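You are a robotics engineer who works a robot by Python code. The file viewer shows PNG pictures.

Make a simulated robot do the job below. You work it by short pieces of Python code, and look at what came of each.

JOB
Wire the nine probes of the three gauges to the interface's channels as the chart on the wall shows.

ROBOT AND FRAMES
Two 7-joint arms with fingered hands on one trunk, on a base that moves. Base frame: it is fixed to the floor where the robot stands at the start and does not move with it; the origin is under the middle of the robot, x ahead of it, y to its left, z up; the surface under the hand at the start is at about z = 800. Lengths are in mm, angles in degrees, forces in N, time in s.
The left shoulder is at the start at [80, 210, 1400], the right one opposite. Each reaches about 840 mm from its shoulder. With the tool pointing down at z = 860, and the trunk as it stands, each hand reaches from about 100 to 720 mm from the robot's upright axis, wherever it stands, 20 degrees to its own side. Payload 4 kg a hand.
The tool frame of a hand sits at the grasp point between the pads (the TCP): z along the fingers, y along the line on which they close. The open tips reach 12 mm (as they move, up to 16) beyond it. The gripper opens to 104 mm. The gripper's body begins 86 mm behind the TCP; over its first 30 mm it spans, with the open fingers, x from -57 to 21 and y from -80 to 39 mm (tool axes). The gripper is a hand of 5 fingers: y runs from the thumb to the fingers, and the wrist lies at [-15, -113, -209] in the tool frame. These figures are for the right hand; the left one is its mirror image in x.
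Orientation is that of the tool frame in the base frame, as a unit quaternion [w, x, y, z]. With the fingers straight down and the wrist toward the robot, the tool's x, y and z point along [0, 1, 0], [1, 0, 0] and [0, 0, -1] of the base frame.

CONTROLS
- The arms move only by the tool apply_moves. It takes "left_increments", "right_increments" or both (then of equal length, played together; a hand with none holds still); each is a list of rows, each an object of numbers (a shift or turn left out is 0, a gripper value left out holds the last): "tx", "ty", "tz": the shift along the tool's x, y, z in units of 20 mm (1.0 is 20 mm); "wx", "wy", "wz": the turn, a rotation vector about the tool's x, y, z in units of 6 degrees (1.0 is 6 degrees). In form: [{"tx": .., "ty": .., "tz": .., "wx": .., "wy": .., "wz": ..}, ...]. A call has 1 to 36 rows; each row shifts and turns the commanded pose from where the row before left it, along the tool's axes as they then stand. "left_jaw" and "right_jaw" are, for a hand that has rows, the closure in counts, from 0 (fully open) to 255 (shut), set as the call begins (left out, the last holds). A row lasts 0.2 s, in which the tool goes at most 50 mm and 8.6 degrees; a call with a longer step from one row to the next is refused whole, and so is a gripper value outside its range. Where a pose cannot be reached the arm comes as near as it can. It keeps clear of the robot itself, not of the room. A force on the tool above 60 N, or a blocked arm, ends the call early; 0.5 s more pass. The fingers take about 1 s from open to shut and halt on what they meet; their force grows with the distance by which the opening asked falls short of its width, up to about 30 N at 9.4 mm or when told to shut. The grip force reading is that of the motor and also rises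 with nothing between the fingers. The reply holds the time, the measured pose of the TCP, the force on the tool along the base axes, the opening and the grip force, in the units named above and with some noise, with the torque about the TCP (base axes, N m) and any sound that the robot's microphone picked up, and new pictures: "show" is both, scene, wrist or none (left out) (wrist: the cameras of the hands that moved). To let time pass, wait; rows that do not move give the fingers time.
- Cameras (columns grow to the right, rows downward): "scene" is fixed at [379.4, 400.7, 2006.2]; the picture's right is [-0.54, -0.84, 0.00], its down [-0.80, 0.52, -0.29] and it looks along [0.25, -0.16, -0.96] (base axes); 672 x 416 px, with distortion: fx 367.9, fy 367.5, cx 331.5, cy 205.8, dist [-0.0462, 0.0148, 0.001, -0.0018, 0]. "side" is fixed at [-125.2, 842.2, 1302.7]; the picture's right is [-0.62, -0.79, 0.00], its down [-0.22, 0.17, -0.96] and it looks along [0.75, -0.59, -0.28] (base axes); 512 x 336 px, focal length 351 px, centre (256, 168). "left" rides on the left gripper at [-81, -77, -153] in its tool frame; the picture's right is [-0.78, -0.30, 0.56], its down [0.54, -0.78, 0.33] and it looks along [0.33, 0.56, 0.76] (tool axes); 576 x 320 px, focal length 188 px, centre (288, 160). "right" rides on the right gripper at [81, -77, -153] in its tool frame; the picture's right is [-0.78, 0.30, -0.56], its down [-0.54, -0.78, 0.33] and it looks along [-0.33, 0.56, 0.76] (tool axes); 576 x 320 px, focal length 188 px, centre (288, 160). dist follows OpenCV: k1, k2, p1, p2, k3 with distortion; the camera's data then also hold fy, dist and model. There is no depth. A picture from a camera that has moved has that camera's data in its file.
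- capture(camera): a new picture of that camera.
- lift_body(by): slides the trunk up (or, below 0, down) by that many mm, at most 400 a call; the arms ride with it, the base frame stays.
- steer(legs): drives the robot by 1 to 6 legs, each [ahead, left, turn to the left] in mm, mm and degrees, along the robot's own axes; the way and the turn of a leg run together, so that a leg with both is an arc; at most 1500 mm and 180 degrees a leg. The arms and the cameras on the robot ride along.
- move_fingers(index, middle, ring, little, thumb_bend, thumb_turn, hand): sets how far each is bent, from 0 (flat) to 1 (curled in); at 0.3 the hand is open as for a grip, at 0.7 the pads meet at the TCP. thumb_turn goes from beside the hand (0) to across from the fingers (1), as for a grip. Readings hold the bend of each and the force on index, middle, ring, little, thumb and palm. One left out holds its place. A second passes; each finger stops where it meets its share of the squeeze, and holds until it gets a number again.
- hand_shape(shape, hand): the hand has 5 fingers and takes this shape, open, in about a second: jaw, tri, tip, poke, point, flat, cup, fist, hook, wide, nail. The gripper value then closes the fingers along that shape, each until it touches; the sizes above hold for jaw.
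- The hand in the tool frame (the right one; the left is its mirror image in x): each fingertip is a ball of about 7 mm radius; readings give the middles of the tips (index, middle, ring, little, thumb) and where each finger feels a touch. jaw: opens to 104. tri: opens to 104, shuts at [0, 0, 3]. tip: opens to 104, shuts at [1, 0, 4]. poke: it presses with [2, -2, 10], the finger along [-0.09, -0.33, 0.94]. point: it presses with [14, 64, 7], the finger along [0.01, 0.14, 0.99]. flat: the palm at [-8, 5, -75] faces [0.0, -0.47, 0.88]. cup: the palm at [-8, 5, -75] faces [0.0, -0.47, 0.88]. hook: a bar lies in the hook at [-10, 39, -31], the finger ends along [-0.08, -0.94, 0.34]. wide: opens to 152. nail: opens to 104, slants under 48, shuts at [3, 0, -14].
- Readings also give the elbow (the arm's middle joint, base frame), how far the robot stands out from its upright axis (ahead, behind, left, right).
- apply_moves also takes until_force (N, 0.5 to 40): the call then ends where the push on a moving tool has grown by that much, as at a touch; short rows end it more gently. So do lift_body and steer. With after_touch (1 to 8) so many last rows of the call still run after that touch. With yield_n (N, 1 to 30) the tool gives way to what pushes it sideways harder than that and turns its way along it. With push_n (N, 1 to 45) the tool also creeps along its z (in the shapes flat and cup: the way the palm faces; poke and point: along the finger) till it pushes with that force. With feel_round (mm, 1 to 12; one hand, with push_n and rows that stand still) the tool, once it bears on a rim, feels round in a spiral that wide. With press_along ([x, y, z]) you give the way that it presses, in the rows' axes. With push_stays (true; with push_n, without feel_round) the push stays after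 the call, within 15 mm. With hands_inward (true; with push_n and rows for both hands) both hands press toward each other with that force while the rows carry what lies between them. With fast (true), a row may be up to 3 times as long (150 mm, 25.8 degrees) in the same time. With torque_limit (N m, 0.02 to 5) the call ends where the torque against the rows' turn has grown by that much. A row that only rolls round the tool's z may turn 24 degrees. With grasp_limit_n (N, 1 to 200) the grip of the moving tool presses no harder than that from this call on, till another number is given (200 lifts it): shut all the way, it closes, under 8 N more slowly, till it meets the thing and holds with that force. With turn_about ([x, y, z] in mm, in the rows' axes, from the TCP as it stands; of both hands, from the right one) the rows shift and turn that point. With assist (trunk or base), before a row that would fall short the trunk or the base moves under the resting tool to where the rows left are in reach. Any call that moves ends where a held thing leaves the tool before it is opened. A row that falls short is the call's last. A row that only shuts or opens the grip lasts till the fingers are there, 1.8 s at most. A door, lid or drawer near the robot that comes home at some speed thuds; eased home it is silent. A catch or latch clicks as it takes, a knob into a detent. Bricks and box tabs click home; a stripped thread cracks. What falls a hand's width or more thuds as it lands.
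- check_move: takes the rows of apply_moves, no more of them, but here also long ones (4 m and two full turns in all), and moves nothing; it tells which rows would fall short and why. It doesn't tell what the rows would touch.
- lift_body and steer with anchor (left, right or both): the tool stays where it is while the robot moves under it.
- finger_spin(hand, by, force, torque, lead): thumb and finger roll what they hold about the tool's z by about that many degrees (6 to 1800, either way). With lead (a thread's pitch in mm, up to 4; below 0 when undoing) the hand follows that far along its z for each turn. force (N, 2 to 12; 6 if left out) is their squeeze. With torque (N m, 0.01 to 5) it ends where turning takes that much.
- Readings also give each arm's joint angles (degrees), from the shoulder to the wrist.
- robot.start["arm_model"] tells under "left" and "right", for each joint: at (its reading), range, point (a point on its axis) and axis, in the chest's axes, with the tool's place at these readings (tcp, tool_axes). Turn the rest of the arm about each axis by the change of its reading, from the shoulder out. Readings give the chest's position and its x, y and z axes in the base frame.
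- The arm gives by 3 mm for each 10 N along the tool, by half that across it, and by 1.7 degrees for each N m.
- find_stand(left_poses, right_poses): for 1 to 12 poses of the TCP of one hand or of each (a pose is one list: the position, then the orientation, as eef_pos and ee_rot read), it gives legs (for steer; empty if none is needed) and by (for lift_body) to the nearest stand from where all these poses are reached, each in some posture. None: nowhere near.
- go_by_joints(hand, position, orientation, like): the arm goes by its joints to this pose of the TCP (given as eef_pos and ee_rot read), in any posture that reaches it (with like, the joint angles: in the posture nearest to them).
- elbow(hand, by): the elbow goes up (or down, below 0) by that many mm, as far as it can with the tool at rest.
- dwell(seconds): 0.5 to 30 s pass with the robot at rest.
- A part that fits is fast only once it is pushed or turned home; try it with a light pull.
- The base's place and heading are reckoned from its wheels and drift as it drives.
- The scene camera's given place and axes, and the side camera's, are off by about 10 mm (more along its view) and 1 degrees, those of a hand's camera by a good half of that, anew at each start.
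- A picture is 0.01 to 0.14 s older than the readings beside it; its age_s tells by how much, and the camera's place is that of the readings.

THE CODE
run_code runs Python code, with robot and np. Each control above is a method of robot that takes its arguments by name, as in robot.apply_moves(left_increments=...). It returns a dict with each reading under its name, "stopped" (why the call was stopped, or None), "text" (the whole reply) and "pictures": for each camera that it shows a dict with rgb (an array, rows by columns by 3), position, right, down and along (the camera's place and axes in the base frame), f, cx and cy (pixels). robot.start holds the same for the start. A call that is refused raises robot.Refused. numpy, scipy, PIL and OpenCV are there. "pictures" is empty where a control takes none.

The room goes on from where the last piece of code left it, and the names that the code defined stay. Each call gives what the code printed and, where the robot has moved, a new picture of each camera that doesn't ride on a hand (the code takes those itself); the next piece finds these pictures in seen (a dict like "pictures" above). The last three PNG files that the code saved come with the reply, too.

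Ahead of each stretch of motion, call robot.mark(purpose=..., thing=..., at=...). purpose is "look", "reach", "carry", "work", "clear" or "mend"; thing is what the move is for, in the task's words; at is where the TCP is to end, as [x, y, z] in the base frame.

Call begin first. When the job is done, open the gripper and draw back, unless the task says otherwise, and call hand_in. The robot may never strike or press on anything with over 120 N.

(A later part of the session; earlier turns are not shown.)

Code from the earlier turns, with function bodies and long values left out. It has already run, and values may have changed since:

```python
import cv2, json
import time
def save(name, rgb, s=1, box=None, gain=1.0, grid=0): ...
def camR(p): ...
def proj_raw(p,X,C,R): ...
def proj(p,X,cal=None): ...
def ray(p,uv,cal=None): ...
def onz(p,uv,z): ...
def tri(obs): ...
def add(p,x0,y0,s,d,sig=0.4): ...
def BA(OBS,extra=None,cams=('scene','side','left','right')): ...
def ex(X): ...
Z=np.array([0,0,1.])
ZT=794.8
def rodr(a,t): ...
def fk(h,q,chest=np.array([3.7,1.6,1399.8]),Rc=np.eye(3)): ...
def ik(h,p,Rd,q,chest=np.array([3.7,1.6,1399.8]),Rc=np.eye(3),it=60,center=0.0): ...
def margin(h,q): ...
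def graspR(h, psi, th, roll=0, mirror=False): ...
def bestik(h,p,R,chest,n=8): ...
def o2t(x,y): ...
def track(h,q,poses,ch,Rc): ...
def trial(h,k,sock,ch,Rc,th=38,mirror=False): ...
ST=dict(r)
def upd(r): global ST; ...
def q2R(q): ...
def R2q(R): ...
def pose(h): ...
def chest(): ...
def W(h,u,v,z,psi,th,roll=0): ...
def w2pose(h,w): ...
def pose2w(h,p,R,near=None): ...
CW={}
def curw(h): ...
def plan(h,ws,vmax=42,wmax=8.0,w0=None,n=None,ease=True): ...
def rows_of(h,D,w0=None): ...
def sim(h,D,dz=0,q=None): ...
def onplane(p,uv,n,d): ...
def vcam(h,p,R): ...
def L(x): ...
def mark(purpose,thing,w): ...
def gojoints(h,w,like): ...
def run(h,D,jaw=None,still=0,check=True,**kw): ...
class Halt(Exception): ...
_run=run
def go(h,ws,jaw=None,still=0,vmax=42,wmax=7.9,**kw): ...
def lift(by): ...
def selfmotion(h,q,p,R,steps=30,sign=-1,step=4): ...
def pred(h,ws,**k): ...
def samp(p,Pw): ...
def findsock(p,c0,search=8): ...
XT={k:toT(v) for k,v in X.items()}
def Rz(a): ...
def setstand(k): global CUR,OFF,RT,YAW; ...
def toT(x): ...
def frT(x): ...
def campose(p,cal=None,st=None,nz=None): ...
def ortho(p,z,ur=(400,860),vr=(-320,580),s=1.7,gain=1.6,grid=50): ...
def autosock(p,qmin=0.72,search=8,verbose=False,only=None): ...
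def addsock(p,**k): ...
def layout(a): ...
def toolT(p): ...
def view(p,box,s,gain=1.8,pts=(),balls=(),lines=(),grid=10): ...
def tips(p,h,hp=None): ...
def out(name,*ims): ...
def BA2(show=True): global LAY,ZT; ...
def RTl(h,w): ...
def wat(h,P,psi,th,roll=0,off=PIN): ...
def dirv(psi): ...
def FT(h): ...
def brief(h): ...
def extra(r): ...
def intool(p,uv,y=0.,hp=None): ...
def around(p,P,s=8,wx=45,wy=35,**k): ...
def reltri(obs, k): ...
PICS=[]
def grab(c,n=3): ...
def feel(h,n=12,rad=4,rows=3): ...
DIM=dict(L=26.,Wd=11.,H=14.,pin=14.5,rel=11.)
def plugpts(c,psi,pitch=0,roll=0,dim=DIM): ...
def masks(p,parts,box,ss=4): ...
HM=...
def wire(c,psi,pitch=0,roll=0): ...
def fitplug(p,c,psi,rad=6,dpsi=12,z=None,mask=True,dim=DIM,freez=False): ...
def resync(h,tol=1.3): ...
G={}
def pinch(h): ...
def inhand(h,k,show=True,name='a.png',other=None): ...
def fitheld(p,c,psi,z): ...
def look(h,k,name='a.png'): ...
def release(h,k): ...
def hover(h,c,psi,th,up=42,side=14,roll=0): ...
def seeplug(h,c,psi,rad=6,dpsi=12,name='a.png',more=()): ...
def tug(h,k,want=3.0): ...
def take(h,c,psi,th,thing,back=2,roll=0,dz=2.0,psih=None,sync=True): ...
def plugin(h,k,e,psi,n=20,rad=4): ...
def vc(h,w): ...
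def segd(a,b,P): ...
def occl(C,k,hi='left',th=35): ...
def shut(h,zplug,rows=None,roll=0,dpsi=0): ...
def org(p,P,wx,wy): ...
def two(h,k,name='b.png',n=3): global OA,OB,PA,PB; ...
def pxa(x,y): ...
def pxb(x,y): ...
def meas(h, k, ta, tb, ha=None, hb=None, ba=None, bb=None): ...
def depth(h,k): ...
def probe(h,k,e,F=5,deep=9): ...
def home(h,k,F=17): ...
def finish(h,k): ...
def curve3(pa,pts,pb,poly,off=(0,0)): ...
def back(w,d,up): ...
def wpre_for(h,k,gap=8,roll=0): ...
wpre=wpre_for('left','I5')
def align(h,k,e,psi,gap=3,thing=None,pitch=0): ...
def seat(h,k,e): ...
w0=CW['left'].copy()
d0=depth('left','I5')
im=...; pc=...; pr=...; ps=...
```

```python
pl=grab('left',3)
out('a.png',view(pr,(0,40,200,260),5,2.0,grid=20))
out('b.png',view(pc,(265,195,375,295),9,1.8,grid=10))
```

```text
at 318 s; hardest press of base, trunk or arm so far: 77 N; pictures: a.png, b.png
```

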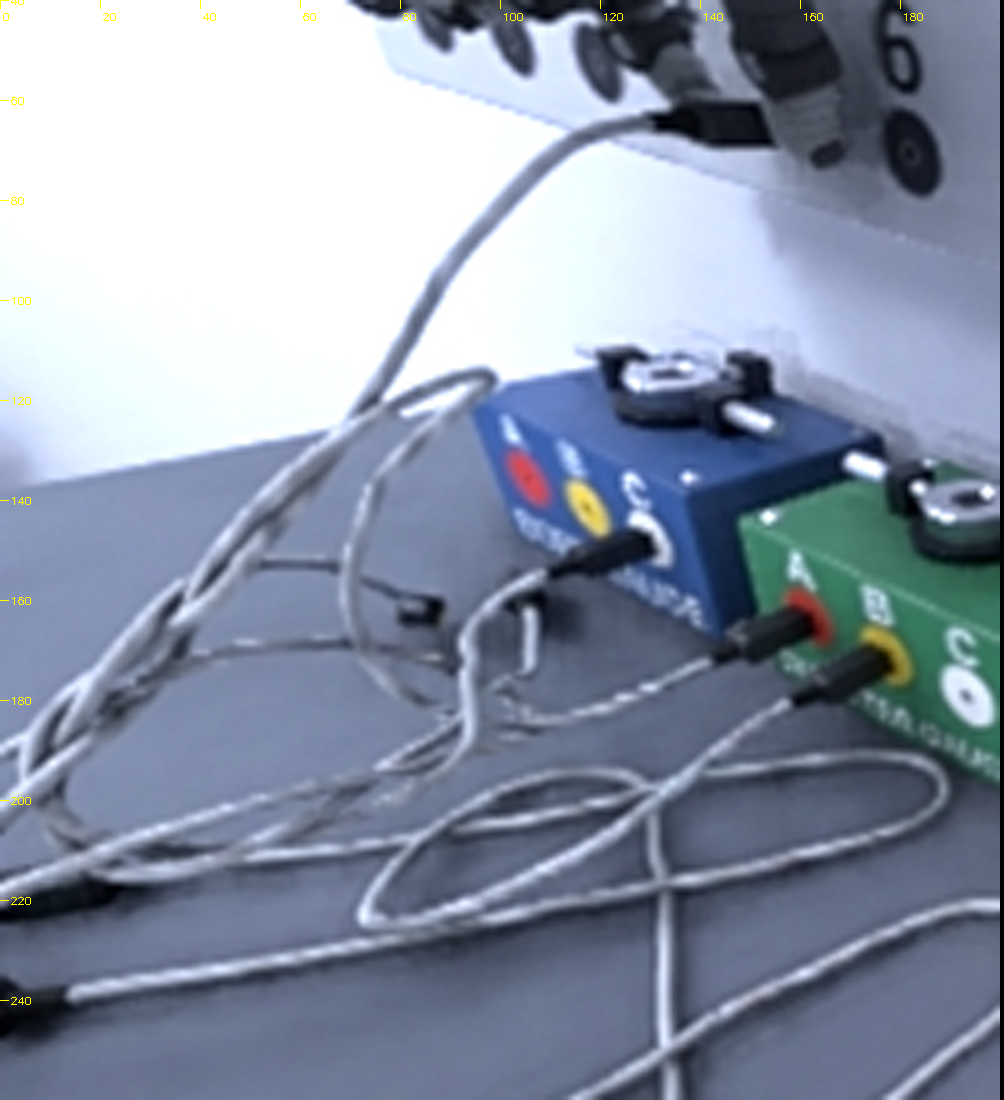

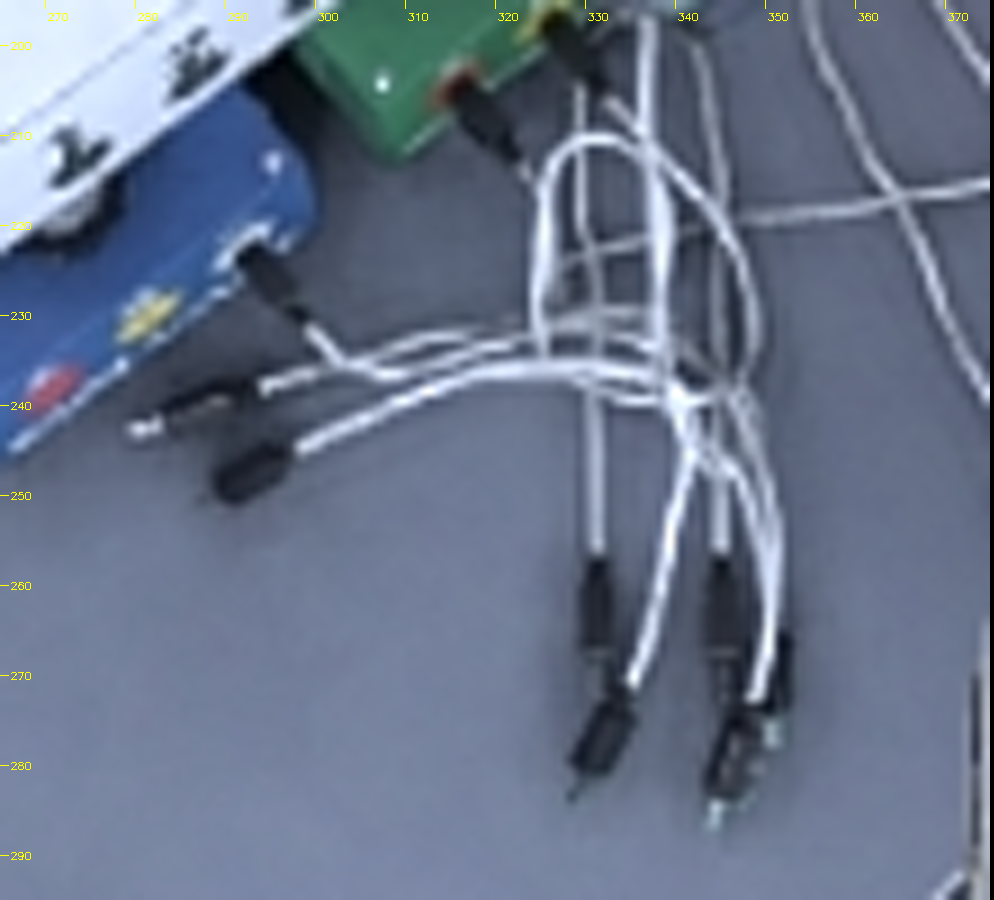

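```python
def match(pa,pts,pb,poly,rng=(80,900)):
    poly=np.array(poly,float); res=[]
    for a in pts:
        C,d=ray(pa,a); s=np.arange(*rng,1.); P=C+np.outer(s,d); P=P[(P[:,2]>ZT)&(P[:,0]<748)]; q=proj(pb,P); D=np.full(len(P),1e9)
        for i in range(len(poly)-1):
            e=poly[i+1]-poly[i]; t=np.clip((q-poly[i])@e/(e@e),0,1); D=np.minimum(D,np.linalg.norm(poly[i]+t[:,None]*e-q,axis=1))
        j=D.argmin(); res.append(P[j]); print('  ',a,P[j],round(D[j],1))
    return np.array(res)
sp=lambda L_:[(185+(x-412)/6,150+y/6) for x,y in L_]; cp=lambda L_:[(265+x/9,195+y/9) for x,y in L_]; rp=lambda L_:[(x/5,40+y/5) for x,y in L_]
print('L2'); L2c=match(pr,rp([(650,120),(560,150),(440,275),(375,400),(250,545),(170,620),(60,750)]),ps,sp([(840,65),(865,100),(873,190),(890,280),(905,370),(930,440)]))
print('L4 loop'); match(pr,rp([(490,378),(380,480),(345,590),(400,700)]),ps,sp([(870,232),(835,236),(812,270),(812,380),(822,480)]))
for n,(a,b,c_,d) in dict(L1a=((297,450),(205,505),(635,555),(550,630)),L1b=((260,387),(130,432),(607,555),(502,592)),P1=((633,686),(570,800),(907,630),(870,745)),P2=((757,700),(712,828),(1006,640),(985,745)),P3=((777,635),(772,747),(1016,620),(1022,705))).items():
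    E=tri([(pc,cp([a])[0]),(ps,sp([c_])[0])]); T=tri([(pc,cp([b])[0]),(ps,sp([d])[0])]); v=T-E
    print(n,'exit',E,'tip',T,'len',round(np.linalg.norm(v)),'psi',round(np.degrees(np.arctan2(v[1],v[0]))),'pitch',round(np.degrees(np.arctan2(v[2],np.hypot(*v[:2])))))
```

```text
L2
   (130.0, 64.0) [ 711.   127.7 1030.8] 0.1
   (112.0, 70.0) [ 692.6  133.5 1023. ] 0.1
   (88.0, 95.0) [668.4 149.8 992.2] 0.1
   (75.0, 120.0) [651.1 159.  961.7] 0.1
   (50.0, 149.0) [623.7 174.8 926. ] 0.0
   (34.0, 164.0) [607.5 183.9 908.1] 0.1
   (12.0, 190.0) [582.3 187.8 881.8] 2.8
L4 loop
   (98.0, 115.6) [677.1 165.9 959.6] 0.2
   (76.0, 136.0) [658.2 199.7 923.7] 0.0
   (69.0, 158.0) [644.4 210.7 888.7] 0.0
   (80.0, 180.0) [643.1 205.6 850.5] 0.6
L1a exit [679.6 295.1 830.9] tip [692.3 333.6 801.3] len 50 psi 72 pitch -36
L1b exit [708.7 290.4 817.9] tip [728.  337.5 808.5] len 52 psi 68 pitch -11
P1 exit [539.8 255.  833.1] tip [524.9 294.  800.2] len 53 psi 111 pitch -38
P2 exit [509.3 224.  828.3] tip [486.4 262.2 803.6] len 51 psi 121 pitch -29
P3 exit [522.2 203.3 824.5] tip [495.1 228.  804. ] len 42 psi 138 pitch -29
at 318 s; hardest press of base, trunk or arm so far: 77 N; pictures: none, as the robot has not moved
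```

```python
ZP=807.5
def hover(h,c,psi,th,up=42,side=14,roll=0):
    wg=wat(h,np.array([c[0],c[1],ZP+2.0])-dirv(psi)*2,psi,th,roll); s=-1 if h=='left' else 1
    wh=wg.copy(); wh[:3]+=Z*up+dirv(psi+90)*s*side; return wg,wh
c=np.array([571.8,-23.2]); psi=-121.8
wg,wh=hover('left',c,psi,33); resync('left'); w0=CW['left']
ws=[w0+[-14,0,24,0,0,0],W('l',665,90,1065,-25,28),W('l',590,10,985,-85,32),wh]
mark('reach','free plug of the DIAMETER B lead',wg)
o=pred('left',ws+[wg]); go('left',ws)
c,psi,i=seeplug('left',c,psi)
```

```text
pred left n 19 q [-44.7  20.2  13.2  55.   36.3 -39.7 -11. ] err 0.0 minmargin 7 elb [ 297.6  308.4 1040.5] elb vmin 190 elb zmin 1033 wrist [544.2 147.5 979.9]
left w [ 562.6  -12.1  853.9 -121.5   32.9    0.1] dcmd [ 0.6  0.4 -0.7  0.3 -0.1  0.1] F [0.4 0.5 0.7] wid 24.1 gf 0.1 q [-32  16  -7  68  33 -44   3] elb [ 295  344 1030] cz 1327.1
plug [574.  -26.4 807.5] -132.0 {'score': 0.93, 'vis': 0.88}
at 322 s; hardest press of base, trunk or arm so far: 77 N; pictures: scene, side, a.png
```

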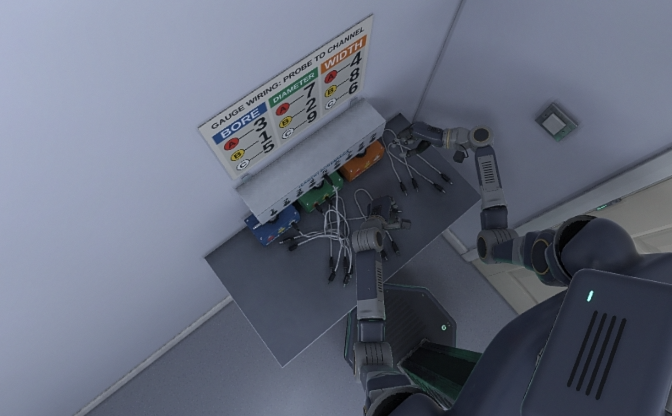

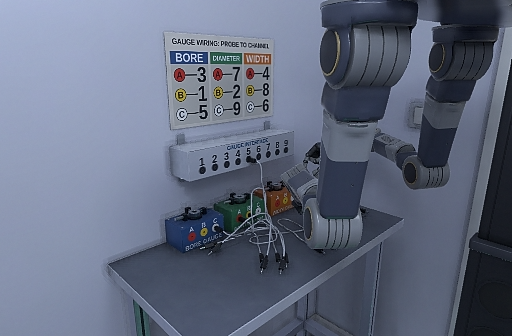

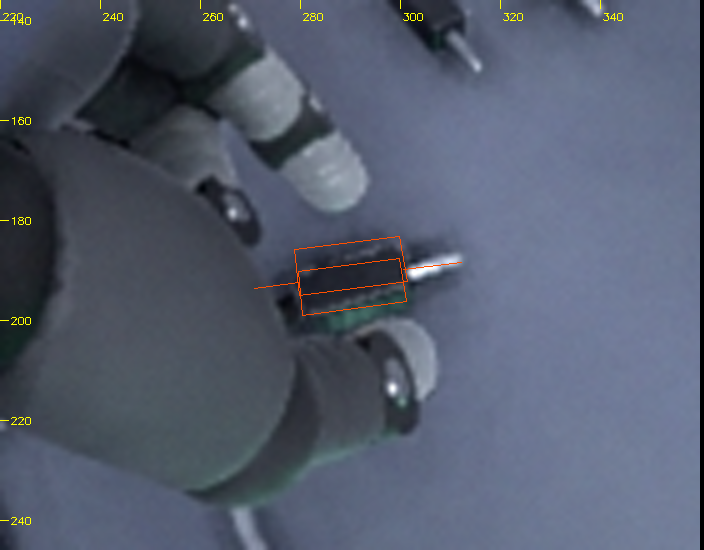

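```python
def fitplug(p,c,psi,rad=6,dpsi=12,z=None,mask=True,dim=DIM):
    z=ZP if z is None else z; c=np.array([c[0],c[1],z]); H_,W_=p['rgb'].shape[:2]
    q=proj(p,np.vstack([c+dirv(psi)*a+dirv(psi+90)*b+Z*k for a in(-34-rad,32+rad) for b in(-13-rad,13+rad) for k in(-7,7)]))
    box=(max(0,int(q[:,0].min())),max(0,int(q[:,1].min())),min(W_,int(q[:,0].max())+1),min(H_,int(q[:,1].max())+1))
    A=p['rgb'][box[1]:box[3],box[0]:box[2]]; I=A[...,2]; ok=np.ones((H_,W_),np.uint8)
    if mask and p['name'] in HM: cv2.fillPoly(ok,[HM[p['name']].astype(np.int32)],0)
    ok=ok[box[1]:box[3],box[0]:box[2]]>0; J=I/np.percentile(I[ok],60); Rr=A[...,0]/np.percentile(A[...,0][ok],60)
    dark=np.clip((0.70-J)/0.2,0,1); bright=np.clip((Rr-1.0)/0.6,0,1)
    Jc=cv2.GaussianBlur(np.clip(J,0.3,1.0).astype(np.float32),(0,0),0.6); gy,gx=np.gradient(Jc)
    def cost(v):
        m=masks(p,plugpts(np.array([v[0],v[1],z]),v[2],dim=dim),box); b=np.maximum(m['box'],m['rel']); by,bx=np.gradient(b)
        return float(((0.7*((b-dark)**2-dark**2)+12*(bx*gx+by*gy)+1.5*((m['cab']*(1-b)-bright)**2-bright**2)-2*m['pin']*(1-b)*bright)*ok).sum())
    st=max(2.,rad/4); best=min(((cost([c[0]+a,c[1]+b,psi+e]),[c[0]+a,c[1]+b,psi+e]) for a in np.arange(-rad,rad+.1,st) for b in np.arange(-rad,rad+.1,st) for e in np.linspace(-dpsi,dpsi,3 if dpsi<15 else 7)),key=lambda x:x[0])
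    from scipy.optimize import minimize
    v=np.array(best[1]); s=minimize(cost,v,method='Nelder-Mead',options=dict(initial_simplex=np.vstack([v,v+np.diag([1.5,1.5,5])]),xatol=.05,fatol=.01))
    cc=np.array([s.x[0],s.x[1],z]); m=masks(p,plugpts(cc,s.x[2],dim=dim),box); b=np.maximum(m['box'],m['rel'])
    return cc,float(s.x[2]),dict(score=round(float(-s.fun/max(1,(b**2*ok).sum())),2),vis=round(float((b*ok).sum()/max(1,b.sum())),2))
p=PICS[-1]; print(fitplug(p,(571.8,-23.2),-121.8))
c=onz(p,(312.3,187.7),807.3)-27.5*dirv(-121.8); print(c)
def take(h,c,psi,th,thing,back=1.5,roll=0,dz=1.8,psih=None,sync=True,pitch=0):
    if sync and margin(h,np.array(ST[h+'_joint angles'])).min()>3: resync(h,1.8)
    psih=psi if psih is None else psih
    psih+=360*np.round((CW[h][3]-psih)/360)
    wg=wat(h,np.array([c[0],c[1],c[2]+dz])-dirv(psi)*back,psih,th,roll); w0=CW[h]
    mark('reach',thing,wg)
    a=wg+[0,0,16,0,0,0]; a[:2]+=0.06*(w0[:2]-wg[:2]); m=(w0+a)/2+np.concatenate([0.12*(a[:2]-w0[:2]),[0,0,0,0]])
    n=int(np.ceil(np.abs(a[3:]-w0[3:]).max()/15))
    pre=[m] if n<=1 else [w0+(a-w0)*s for s in np.linspace(0,1,2*n+1)[1:-1]]
    D=np.array(pre+[a,wg+[0,0,8,0,0,0],wg+[0,0,3,0,0,0],wg])
    r=_run(h,D,until_force=4); e=curw(h)-wg
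    if r['stopped']:
        print('touch at',e)
        if e[2]>3.5: raise Halt('early touch')
    rows=[]
    if np.linalg.norm(e[:2])>2.2 or e[2]>1.8 and not r['stopped']:
        d=-e*[1,1,0 if r['stopped'] or e[2]<1 else 1,0,0,0]; rows=rows_of(h,[CW[h]+d]); CW[h]=CW[h]+d; print('trim',d)
    shut(h,c[2],rows,roll,float((psi-psih+180)%360-180)); G[h]['th']-=pitch
    resync(h,1.8)
take('left',c,-121.8,33,'free plug of the DIAMETER B lead')
wpre=wpre_for('left','I2'); w0=CW['left']
mark('carry','DIAMETER B lead to channel 2',wpre)
ws=[w0+[0,2,25,2,0,0],W('l',560,40,930,-95,33),W('l',555,150,1040,-55,33),W('l',640,250,1055,-12,33),wpre]
pred('left',ws); go('left',ws,vmax=36)
two('left','I2'); ps=grab('side',3); out('a.png',view(ps,(185,150,325,290),5,1.6,grid=20))
```

```text
(array([573.8, -25.6, 807.5]), -130.41628319480503, {'score': 0.85, 'vis': 0.86})
[570.7 -24.3 807.3]
left w [ 573.1  -23.1  812.3 -122.1   33.     0.2] dcmd [ 0.6 -1.8  0.1 -0.3  0.   0.2] F [0.7 0.8 2.9] wid 24.2 gf 0.1 q [-32  20  -8  55  40 -36  -4] elb [ 312  333 1039] cz 1327.2
grip 3.3 [22.2, 0.1, 0.1, 0.1, 23.2, 0.0] [[-1.1, 3.9, 3.9], None, None, None, [-0.8, -8.2, 3.3]] [-0.4 -0.4  1.2]
Traceback (most recent call last):
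  File "code84", line 40, in <module>
    take('left',c,-121.8,33,'free plug of the DIAMETER B lead')
    ~~~~^^^^^^^^^^^^^^^^^^^^^^^^^^^^^^^^^^^^^^^^^^^^^^^^^^^^^^^
  File "code84", line 38, in take
    shut(h,c[2],rows,roll,float((psi-psih+180)%360-180)); G[h]['th']-=pitch
    ~~~~^^^^^^^^^^^^^^^^^^^^^^^^^^^^^^^^^^^^^^^^^^^^^^^^
  File "code51", line 5, in shut
    if ST[h+'_width']<4.5 or min(ST[h+'_finger forces'][0],ST[h+'_finger forces'][4])<1.5: raise Halt('no grip')
                                                                                           ^^^^^^^^^^^^^^^^^^^^^
Halt: no grip
at 325 s; hardest press of base, trunk or arm so far: 77 N; pictures: scene, side
```

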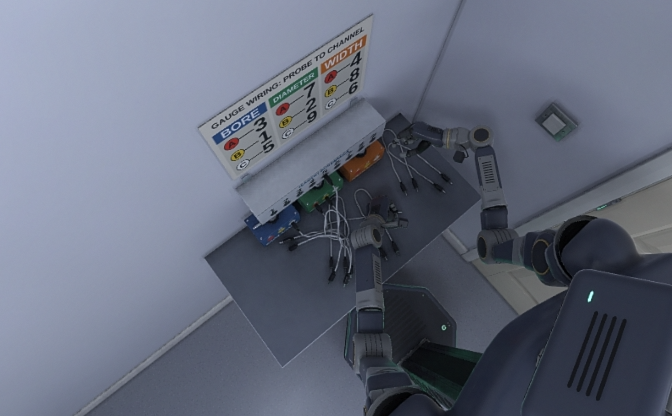

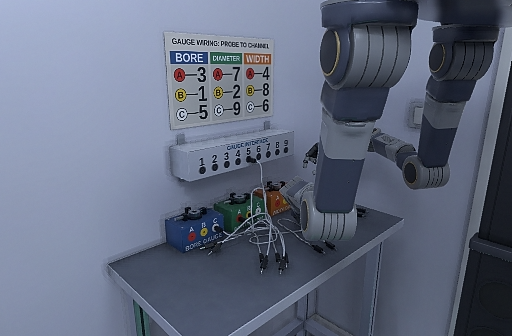

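```python
def gripok(h,r=None):
    tc=ST[h+'_touch']; f=ST[h+'_finger forces']
    return tc[0] is not None and tc[4] is not None and min(f[0],f[4])>1.5 and 9<np.linalg.norm(np.array(tc[0])-tc[4])<19
def shut(h,zplug,rows=None,roll=0,dpsi=0):
    r=upd(robot.apply_moves(**{h+'_increments':(rows or [])+[dict(tx=0.)]*(4-len(rows or [])),h+'_jaw':255})); extra(r)
    print('grip',ST[h+'_width'],ST[h+'_finger forces'],r.get(h+'_touch'),FT(h))
    if not gripok(h): raise Halt('no grip')
    t,R=pose(h); P=toT(t+R@pinch(h)); G[h]=dict(th=float(curw(h)[4]),dz=float(P[2]-zplug),roll=roll,dpsi=dpsi); print(G[h],P)
t,R=pose('left'); P=toT(t+R@pinch('left')); G['left']=dict(th=33.,dz=float(P[2]-ZP),roll=0,dpsi=0); print(G['left'],P)
p=grab('left',2); out('a.png',around(p,P+dirv(-122)*8,10,38,22,gain=2.8,lines=wire(np.array([P[0],P[1],ZP])+dirv(-121.8)*1.5,-121.8)),around(PICS[-2],c,10,38,22,gain=2.8))
```

```text
{'th': 33.0, 'dz': 2.5850897446414365, 'roll': 0, 'dpsi': 0} [568.6 -22.6 810.1]
at 325 s; hardest press of base, trunk or arm so far: 77 N; pictures: a.png
```

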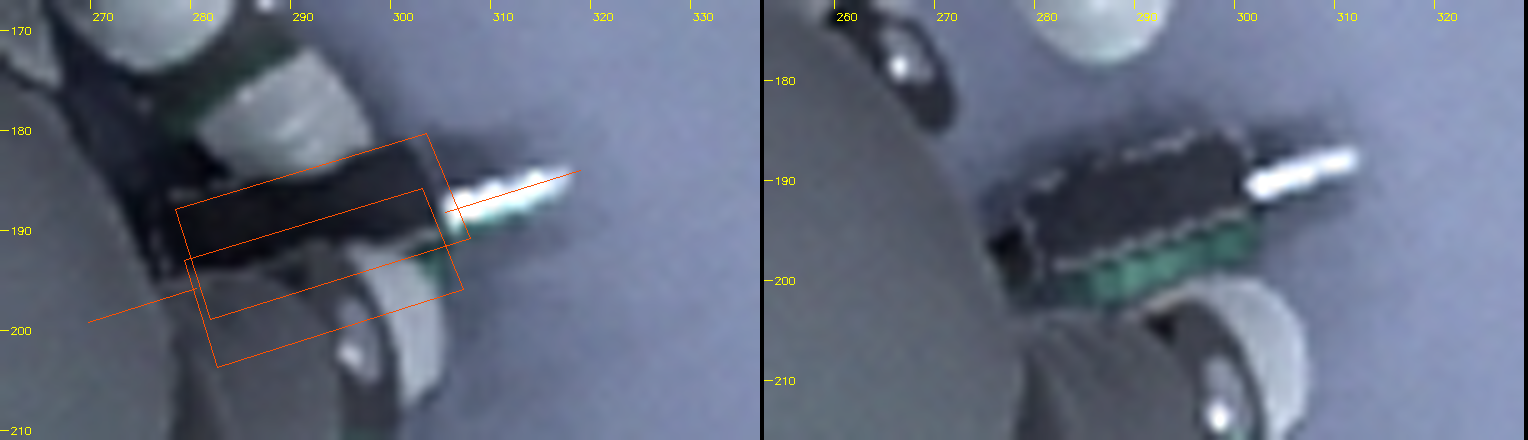

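```python
resync('left',1.8); G['left']['dz']=2.0
wpre=wpre_for('left','I2',gap=5); w0=CW['left']
mark('carry','DIAMETER B lead to channel 2',wpre)
ws=[w0+[0,2,25,2,0,0],W('l',560,40,930,-95,33),W('l',555,150,1040,-55,33),W('l',640,250,1055,-12,33),wpre]
pred('left',ws); go('left',ws,vmax=36)
two('left','I2'); ps=grab('side',3); out('a.png',view(ps,(185,150,325,290),5,1.6,grid=20))
```

```text
pred left n 18 q [-45.7  33.7  18.2  81.2 -58.4 -98.4 113.6] err 0.0 minmargin 10 elb [ 342.1  261.8 1067.3] elb vmin 262 elb zmin 1027 wrist [ 584.9  147.3 1202.9]
left w [ 710.8  261.8 1037.8    0.2   33.2    0.1] dcmd [-0.6  1.   2.1  0.2  0.2  0.1] F [-0.  -0.2 -0.6] wid 3.2 gf 13.6 q [ -34   32    1   82  -50 -104  118] elb [ 359  293 1064] cz 1327.1
at 335 s; hardest press of base, trunk or arm so far: 77 N; pictures: scene, side, b.png, a.png
```

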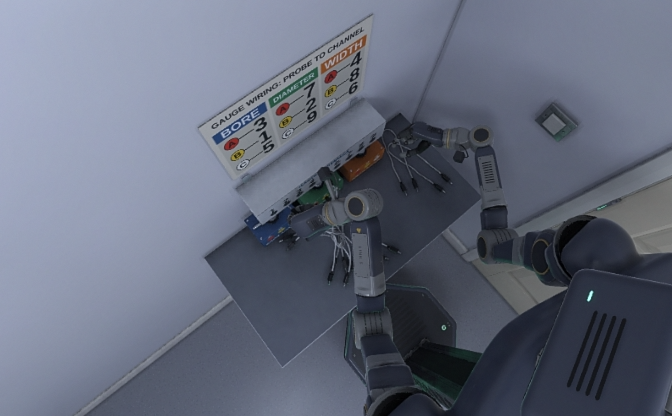

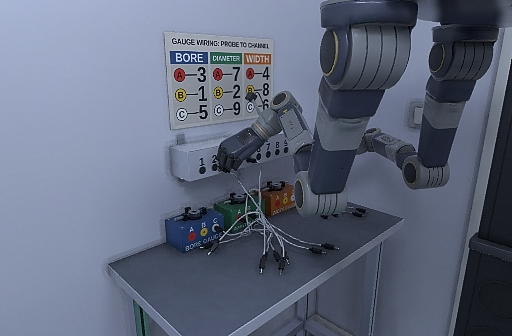

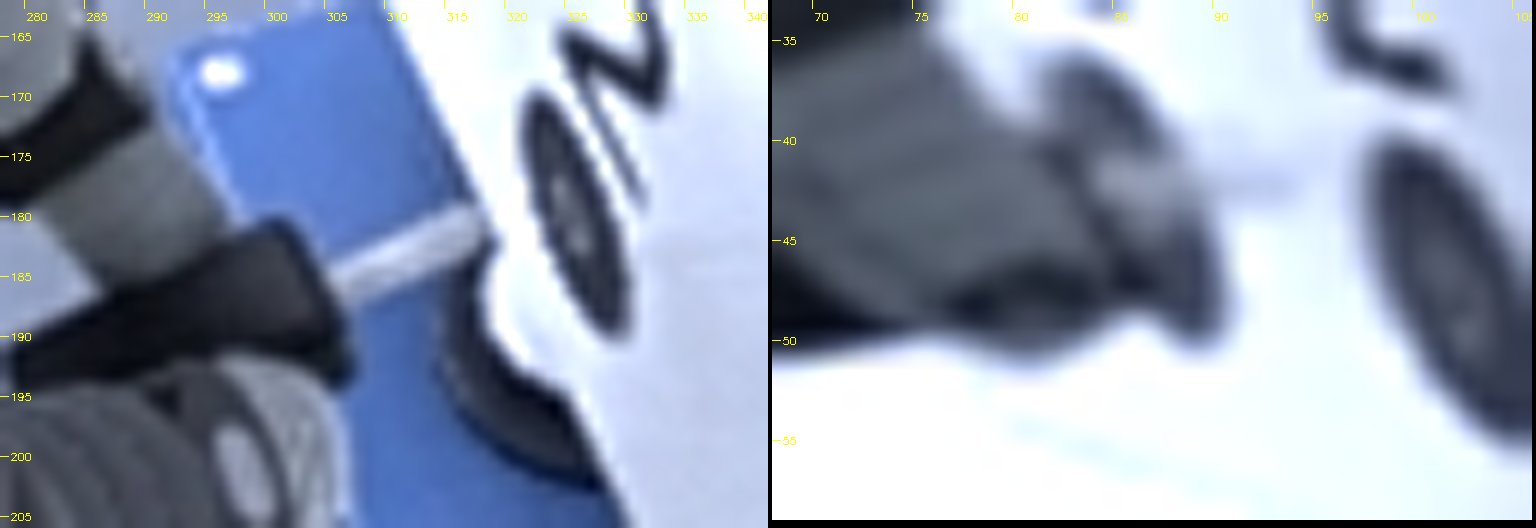

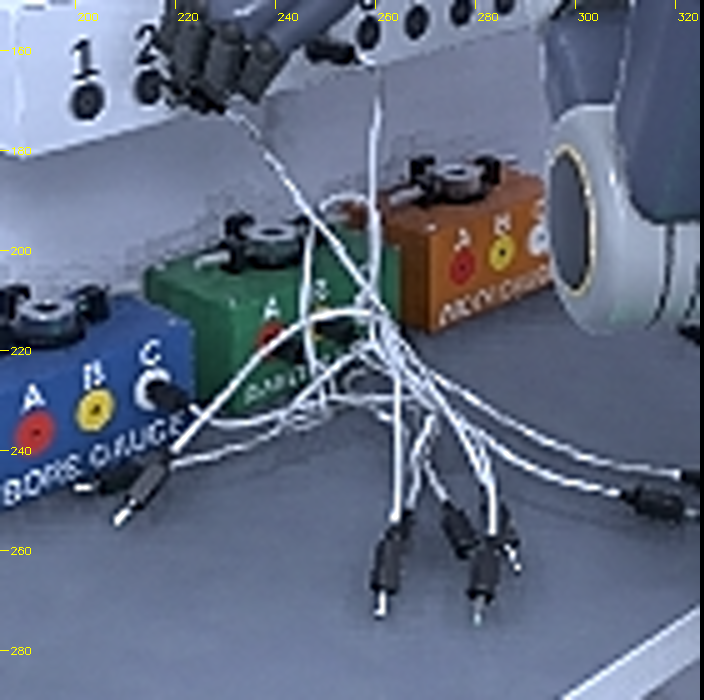

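```python
pc=grab('scene',4)
out('a.png',view(PB,(0,30,230,320),4,2.0,grid=20),view(pc,(270,180,410,295),6,1.8,grid=20))
e,psi=meas('left','I2',(492,218),(1300,186),(576,215),(1462,295),(337,292),(1085,183))
print(ST['left_touch'],ST['left_fingertips'])
```

```text
hole auto-manual [-0.3 -0. ]
 hole auto-manual [-0.1 -0. ]
tip [-8.8 -1.3  6.9] res [-0.1 -0.   0.1  0. ] hole seen off [ 1.8 -0.  -0.8] pinch [-33.5  -0.6   4.3] psi -1.6 pitch 10.5
pin dir [14.1  2.   0.8] 8.038952687285075
[[-1.5, 5.0, 4.5], None, None, None, [-3.0, -8.8, 3.4]] [[-1.3, 7.9, 3.5], [8.8, -2.0, -58.9], [26.0, -4.0, -66.1], [37.1, -5.5, -71.8], [-4.2, -13.3, 3.5]]
at 335 s; hardest press of base, trunk or arm so far: 77 N; pictures: a.png
```

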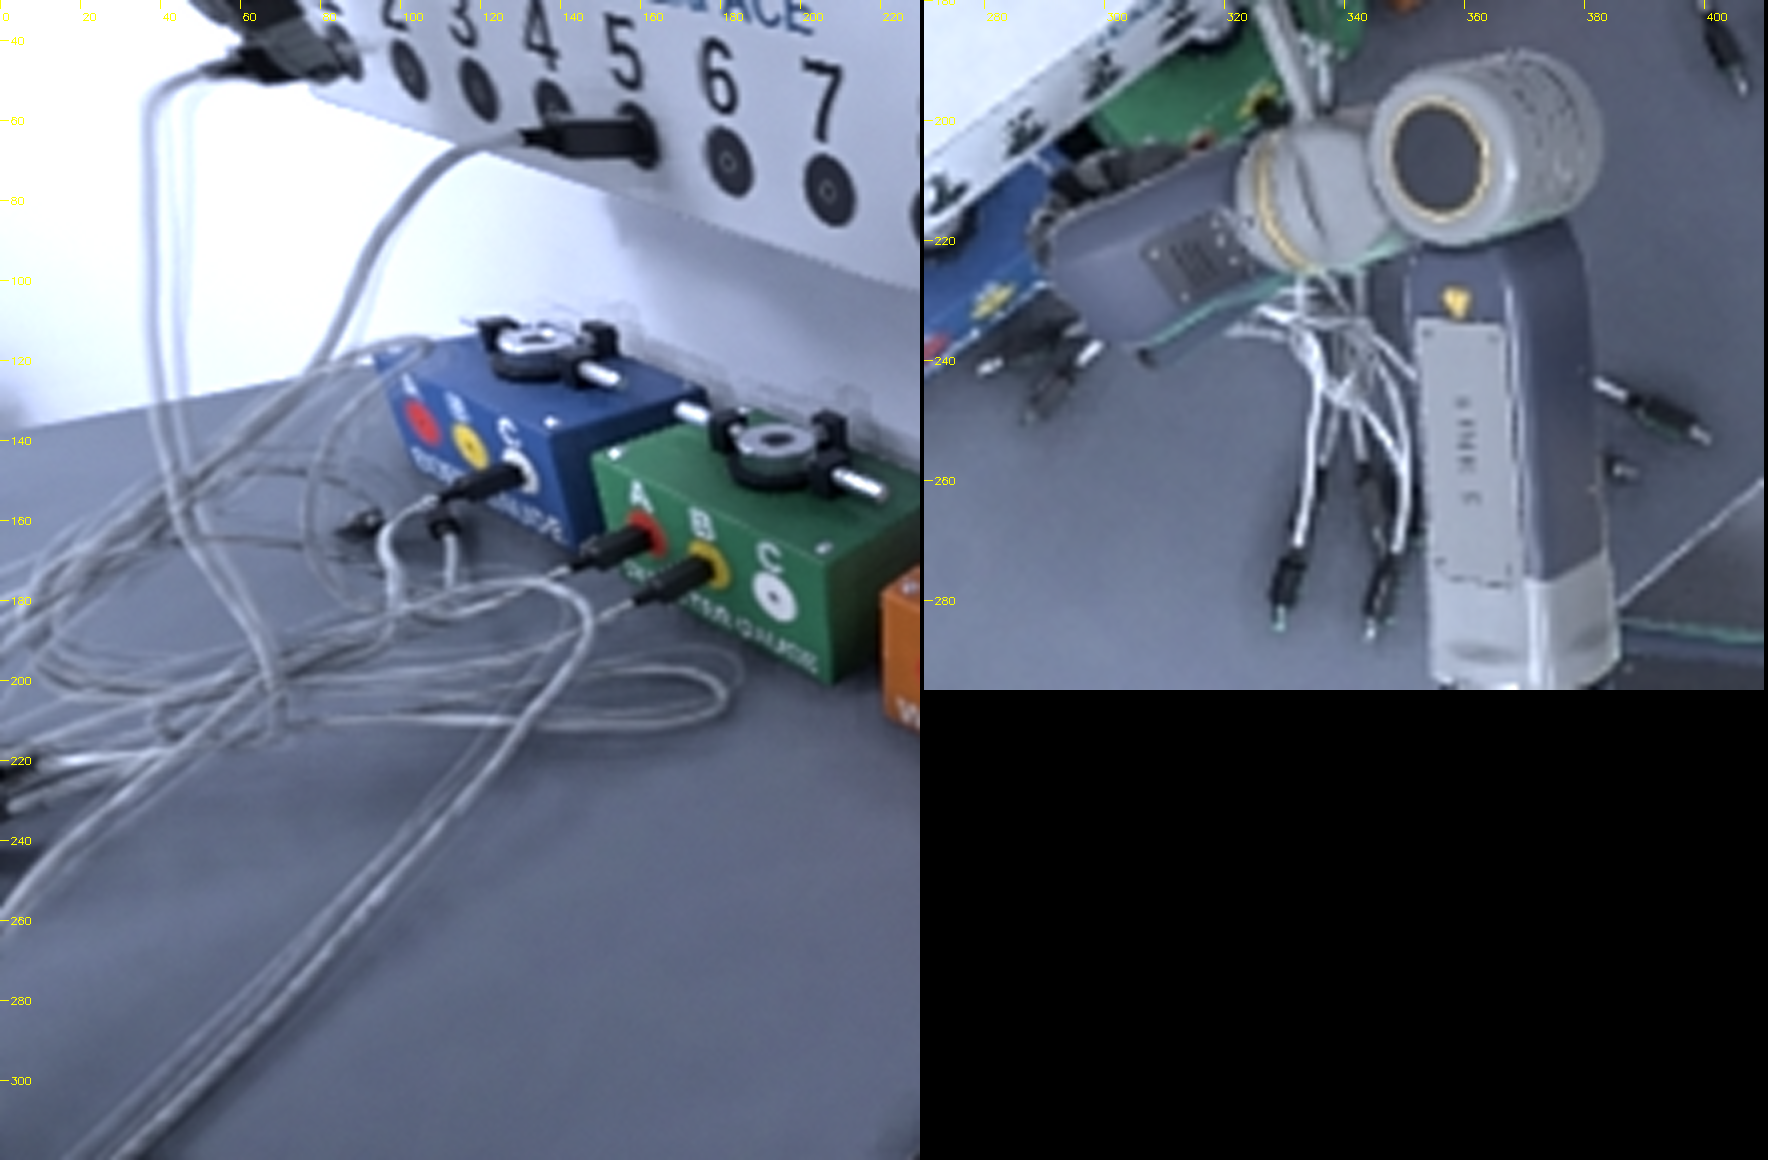

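```python
def two(h,k,name='b.png',n=2):
    o='right' if h=='left' else 'left'; global PA,PB,OA,OB
    PA=grab(h,n); PB=grab(o,n+2); P=XT[k]+[-24,0,0]; OA=org(PA,P,33,17); OB=org(PB,P,28,14)
    out(name,around(PA,P,12,33,17,gain=2.6,grid=0),around(PB,P,14,28,14,gain=1.9,grid=0))
def pxa(x,y): return np.array([OA[0]+x/12,OA[1]+y/12])
def pxb(x,y): return np.array([OB[0]+(x-796)/14,OB[1]+y/14])
def meas(h,k,A,B):
    # A,B: display points (hole, tip, rear point on the axis) in own and other picture
    hs=[]
    for p,hp,f in [(PA,A[0],pxa),(PB,B[0],pxb)]:
        o=autosock(p,only=[k],qmin=0.55); m=f(*hp)
        hs.append(o[k][0] if k in o and np.linalg.norm(o[k][0]-m)<0.8 else m)
    T=reltri([(PA,pxa(*A[1]),hs[0]),(PB,pxb(*B[1]),hs[1])],k)
    res=[proj(p,T)[0]-(f(*a)-hh+proj(p,XT[k])[0]) for p,f,a,hh in [(PA,pxa,A[1],hs[0]),(PB,pxb,B[1],hs[1])]]
    N=[]
    for p,f,a,hh in [(PA,pxa,A,hs[0]),(PB,pxb,B,hs[1])]:
        sh=proj(p,XT[k])[0]-hh; N.append(np.cross(ray(p,f(*a[1])+sh)[1],ray(p,f(*a[2])+sh)[1]))
    v=np.cross(*N); v*=np.sign(v[0]); psi=np.degrees(np.arctan2(v[1],v[0])); pit=np.degrees(np.arctan2(v[2],np.hypot(*v[:2])))
    print('tip',T-XT[k],'res',np.array(res).ravel(),'psi',round(psi,1),'pitch',round(pit,1))
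    return T-XT[k],psi,pit
two('left','I2')
```

```text
at 335 s; hardest press of base, trunk or arm so far: 77 N; pictures: b.png
```

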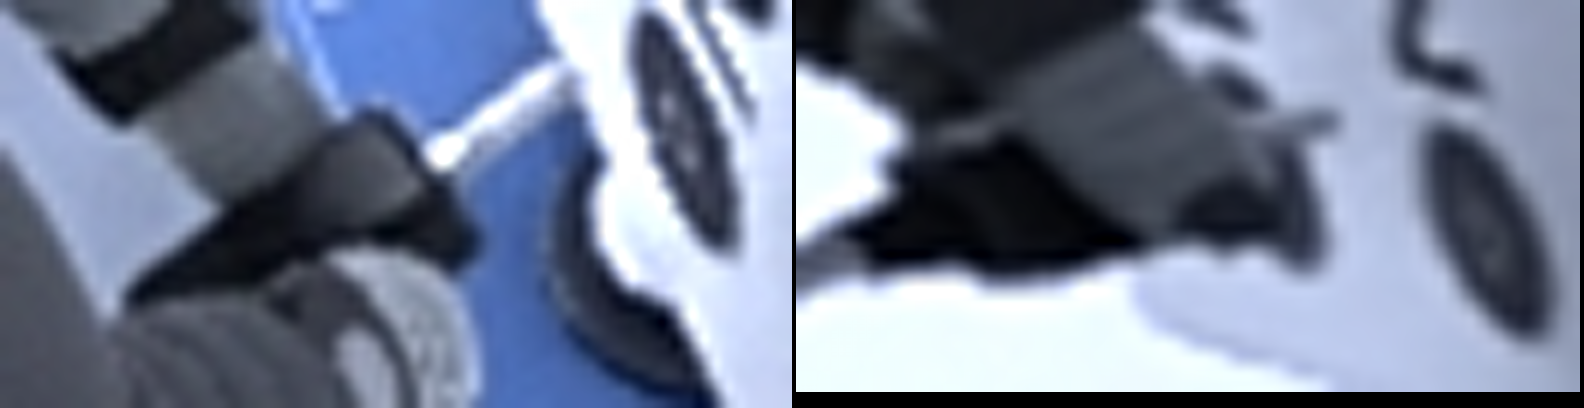

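```python
e,psi,pit=meas('left','I2',[(683,130),(577,72),(140,320)],[(1490,235),(1338,119),(850,250)])
wm=curw('left'); w1=wm+[0,0,0,-psi,-pit,0]; pred('left',[w1])
```

```text
tip [-9.3  3.3  9.9] res [ 0.  0. -0. -0.] psi 5.5 pitch 18.5
 pred left n 4 q [ -42.1   43.5   21.3   73.4  -56.9 -105.6   94.7] err 0.0 minmargin 9 elb [ 380.1  239.3 1096.8] elb vmin 239 elb zmin 1068 wrist [ 632.8  154.9 1236.1]
at 335 s; hardest press of base, trunk or arm so far: 77 N; pictures: none, as the robot has not moved
```

```python
resync('left',1.5)
align('left','I2',e,5,gap=4,pitch=17)
time.sleep(1.5)
two('left','I2'); print(ST['left_touch'],ST['left_finger forces'])
```

```text
left w [ 714.7  259.3 1034.5   -4.8   16.2   -0. ] dcmd [-1.3 -1.6 -1.5  0.   0.  -0.1] F [-0.3 -1.2 -0.3] wid 4.0 gf 13.3 q [ -33   41    5   73  -46 -110  101] elb [ 391  274 1090] cz 1327.3
[[-1.2, 4.9, 4.4], None, None, None, [-0.1, -8.1, 3.9]] [12.9, 0.0, 0.0, 0.0, 13.2, 0.0]
at 341 s; hardest press of base, trunk or arm so far: 77 N; pictures: scene, side, b.png
```

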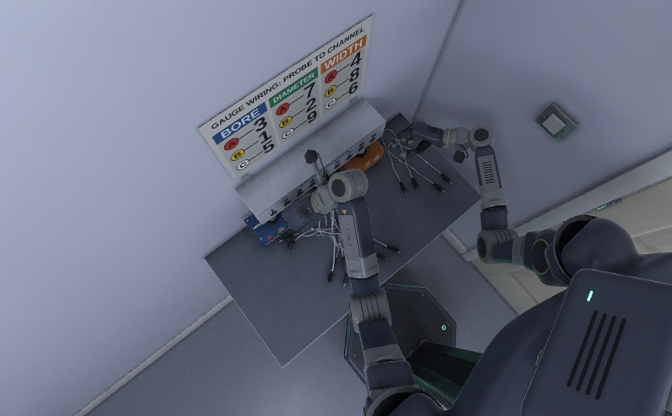

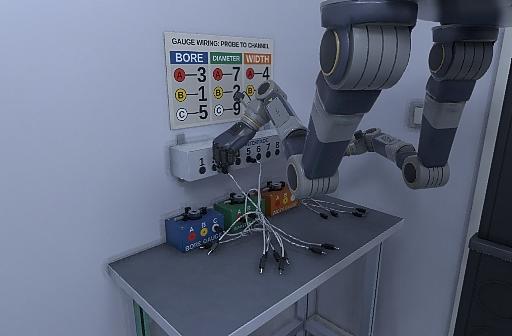

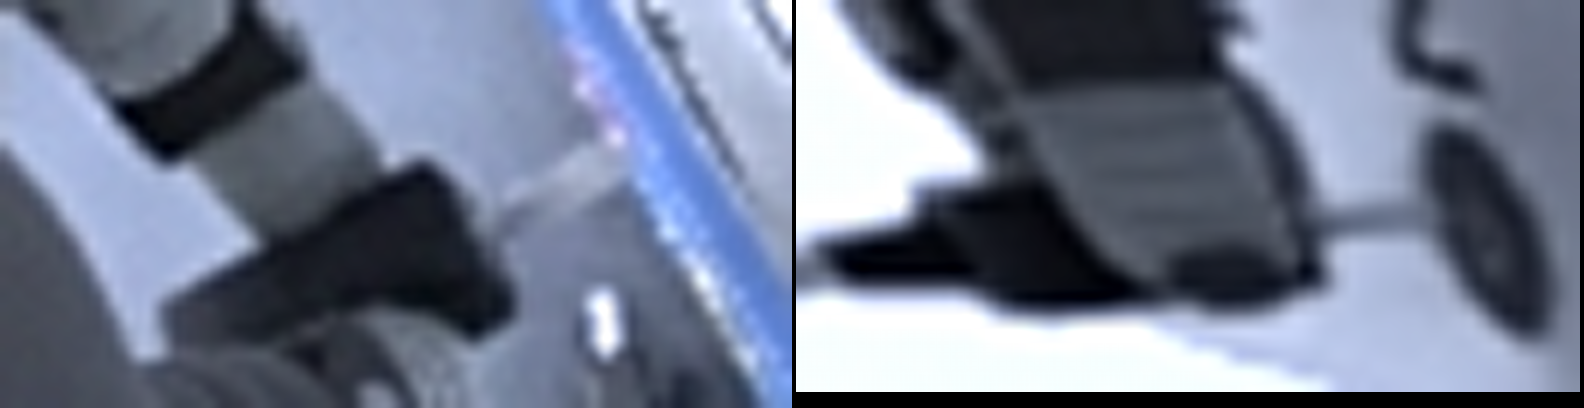

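```python
def dispa(P): q=proj(PA,P)[0]; return ((q[0]-OA[0])*12,(q[1]-OA[1])*12)
e,psi,pit=meas('left','I2',[dispa(XT['I2']),(630,157),(177,383)],[(1490,235),(1455,213),(825,260)])
print(dispa(XT['I2']))
out('a.png',view(PA,(265,150,345,215),9,2.6,lines=[[XT['I2'],XT['I2']-[50,0,0]],[XT['I2']+[0,-30,0],XT['I2']+[0,30,0]],[np.array([747.4,200,1092]),np.array([747.4,300,1092])],[XT['BC']+[0,-20,0],XT['BC']+[0,90,0]]],pts=[XT['BC'],XT['BB']]))
```

```text
tip [-5.8 -7.   2.6] res [ 0. -0. -0. -0.] psi -6.6 pitch 9.8
(np.float64(659.1147877770989), np.float64(66.1824233989264))
at 341 s; hardest press of base, trunk or arm so far: 77 N; pictures: a.png
```

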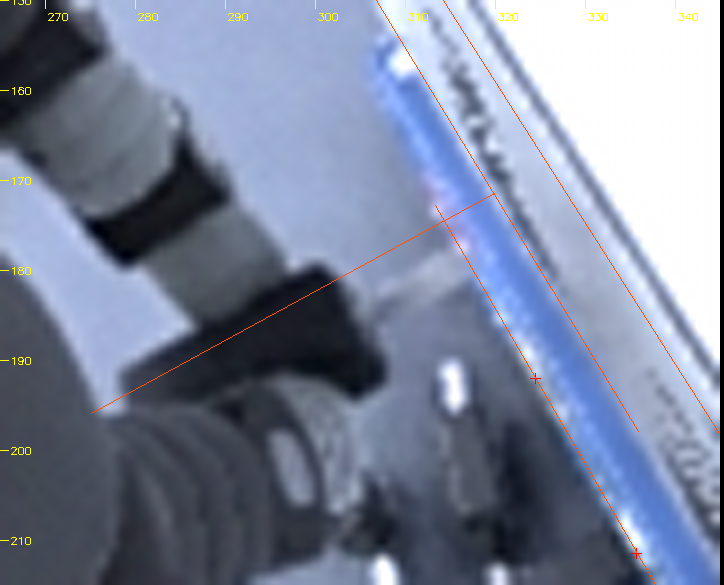

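```python
align('left','I2',[-5.8,-6.3,2.6],-5,gap=3.5,pitch=3.5)
def two(h,k,name='b.png',n=2):
    o='right' if h=='left' else 'left'; global PA,PB,OA,OB
    PA=grab(h,n); PB=grab(o,n+1); P=XT[k]+[-24,0,0]; OA=org(PA,P,33,17); OB=org(PB,P,28,14)
    ln=[[XT[k]+[3,0,0],XT[k]+[9,0,0]],[XT[k]-[54,0,0],XT[k]-[62,0,0]]]
    out(name,around(PA,P,12,33,17,gain=2.6,grid=0,lines=ln),around(PB,P,14,28,14,gain=1.9,grid=0,lines=ln))
    print('model hole A',np.round(dispa(XT[k])),'touch',ST[h+'_touch'][0],ST[h+'_touch'][4])
two('left','I2')
```

```text
left w [ 716.6  263.4 1033.5   -0.1   12.6   -0.1] dcmd [-1.5 -1.4 -1.6 -0.3 -0.  -0.2] F [-0.3 -0.4 -1.4] wid 4.2 gf 13.4 q [ -32   46    6   67  -47 -113  103] elb [ 413  267 1105] cz 1327.2
model hole A [670.  86.] touch [-1.2, 4.3, 4.2] [-0.8, -8.1, 3.6]
at 346 s; hardest press of base, trunk or arm so far: 77 N; pictures: scene, side, b.png
```

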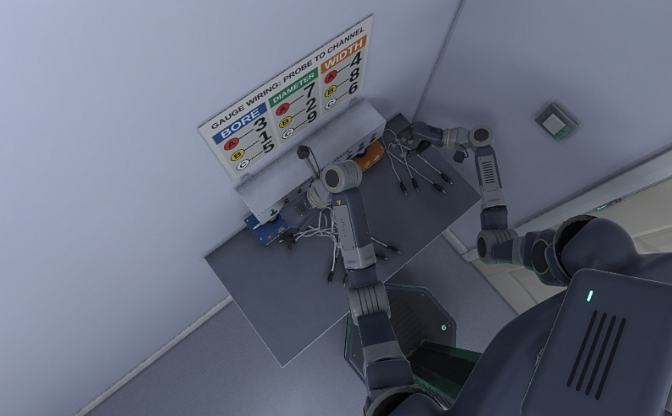

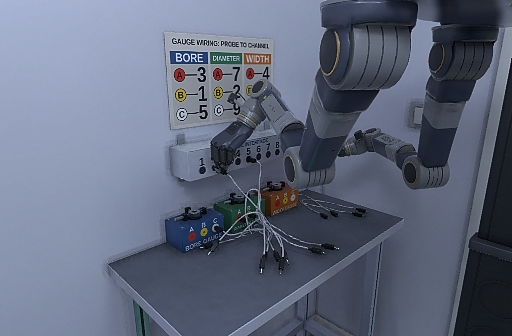

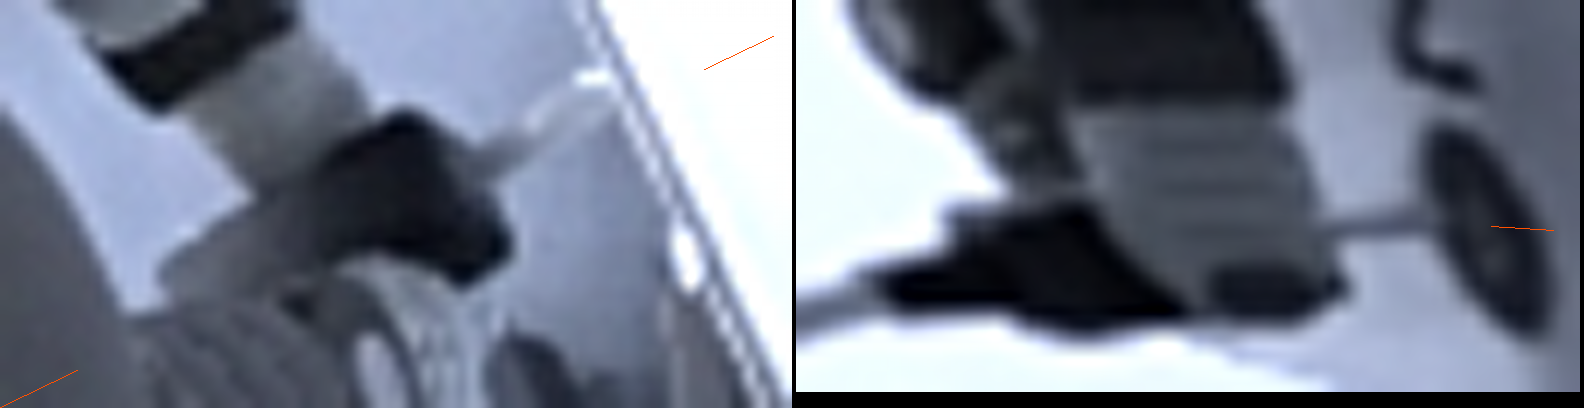

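```python
import inspect
print(CW, G)
two('left','I2')
```

```text
{'left': array([ 718.1,  264.9, 1035.1,    0.2,   12.7,    0.1]), 'right': array([ 694.6, -120.1,  958.9,   99.9,   32.9,  -25.1])} {'left': {'th': 33.0, 'dz': 2.0, 'roll': 0, 'dpsi': 0}}
model hole A [670.  86.] touch [-1.2, 4.3, 4.2] [-0.8, -8.1, 3.6]
at 351 s; hardest press of base, trunk or arm so far: 77 N; pictures: b.png
```

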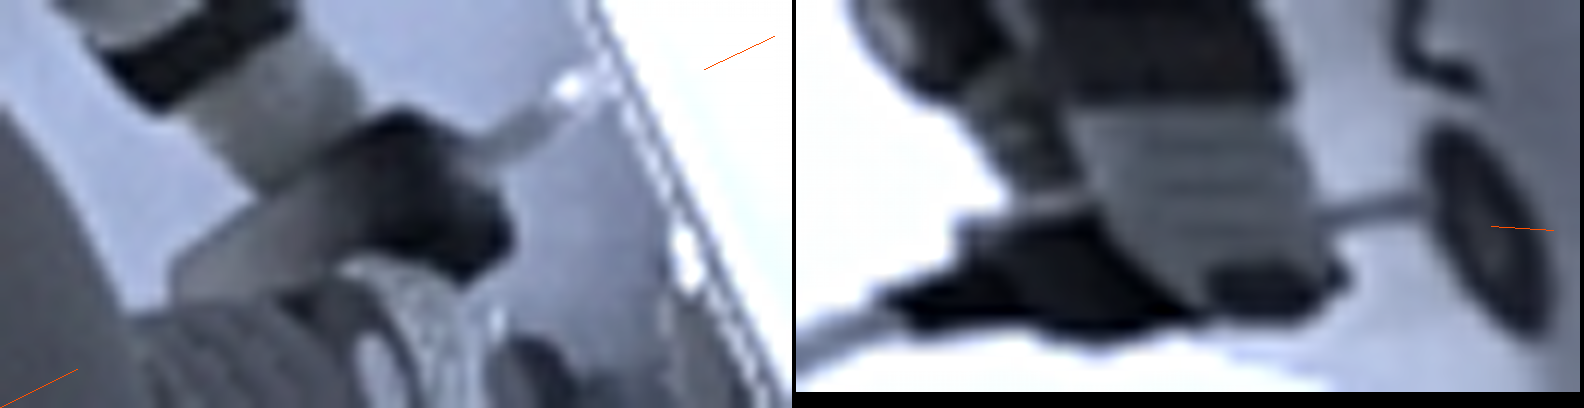

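```python
ps=grab('scene',3); pd=grab('side',3); pr=grab('right',3); pl=grab('left',3)
out('a.png',view(ps,(0,0,672,416),2,gain=1.3,grid=0))
out('b.png',view(pd,(0,0,512,336),2.5,gain=1.3,grid=0))
out('c.png',view(pr,(0,0,576,320),2.5,gain=1.3,grid=0))
```

```text
at 360 s; hardest press of base, trunk or arm so far: 77 N; pictures: a.png, b.png, c.png
```

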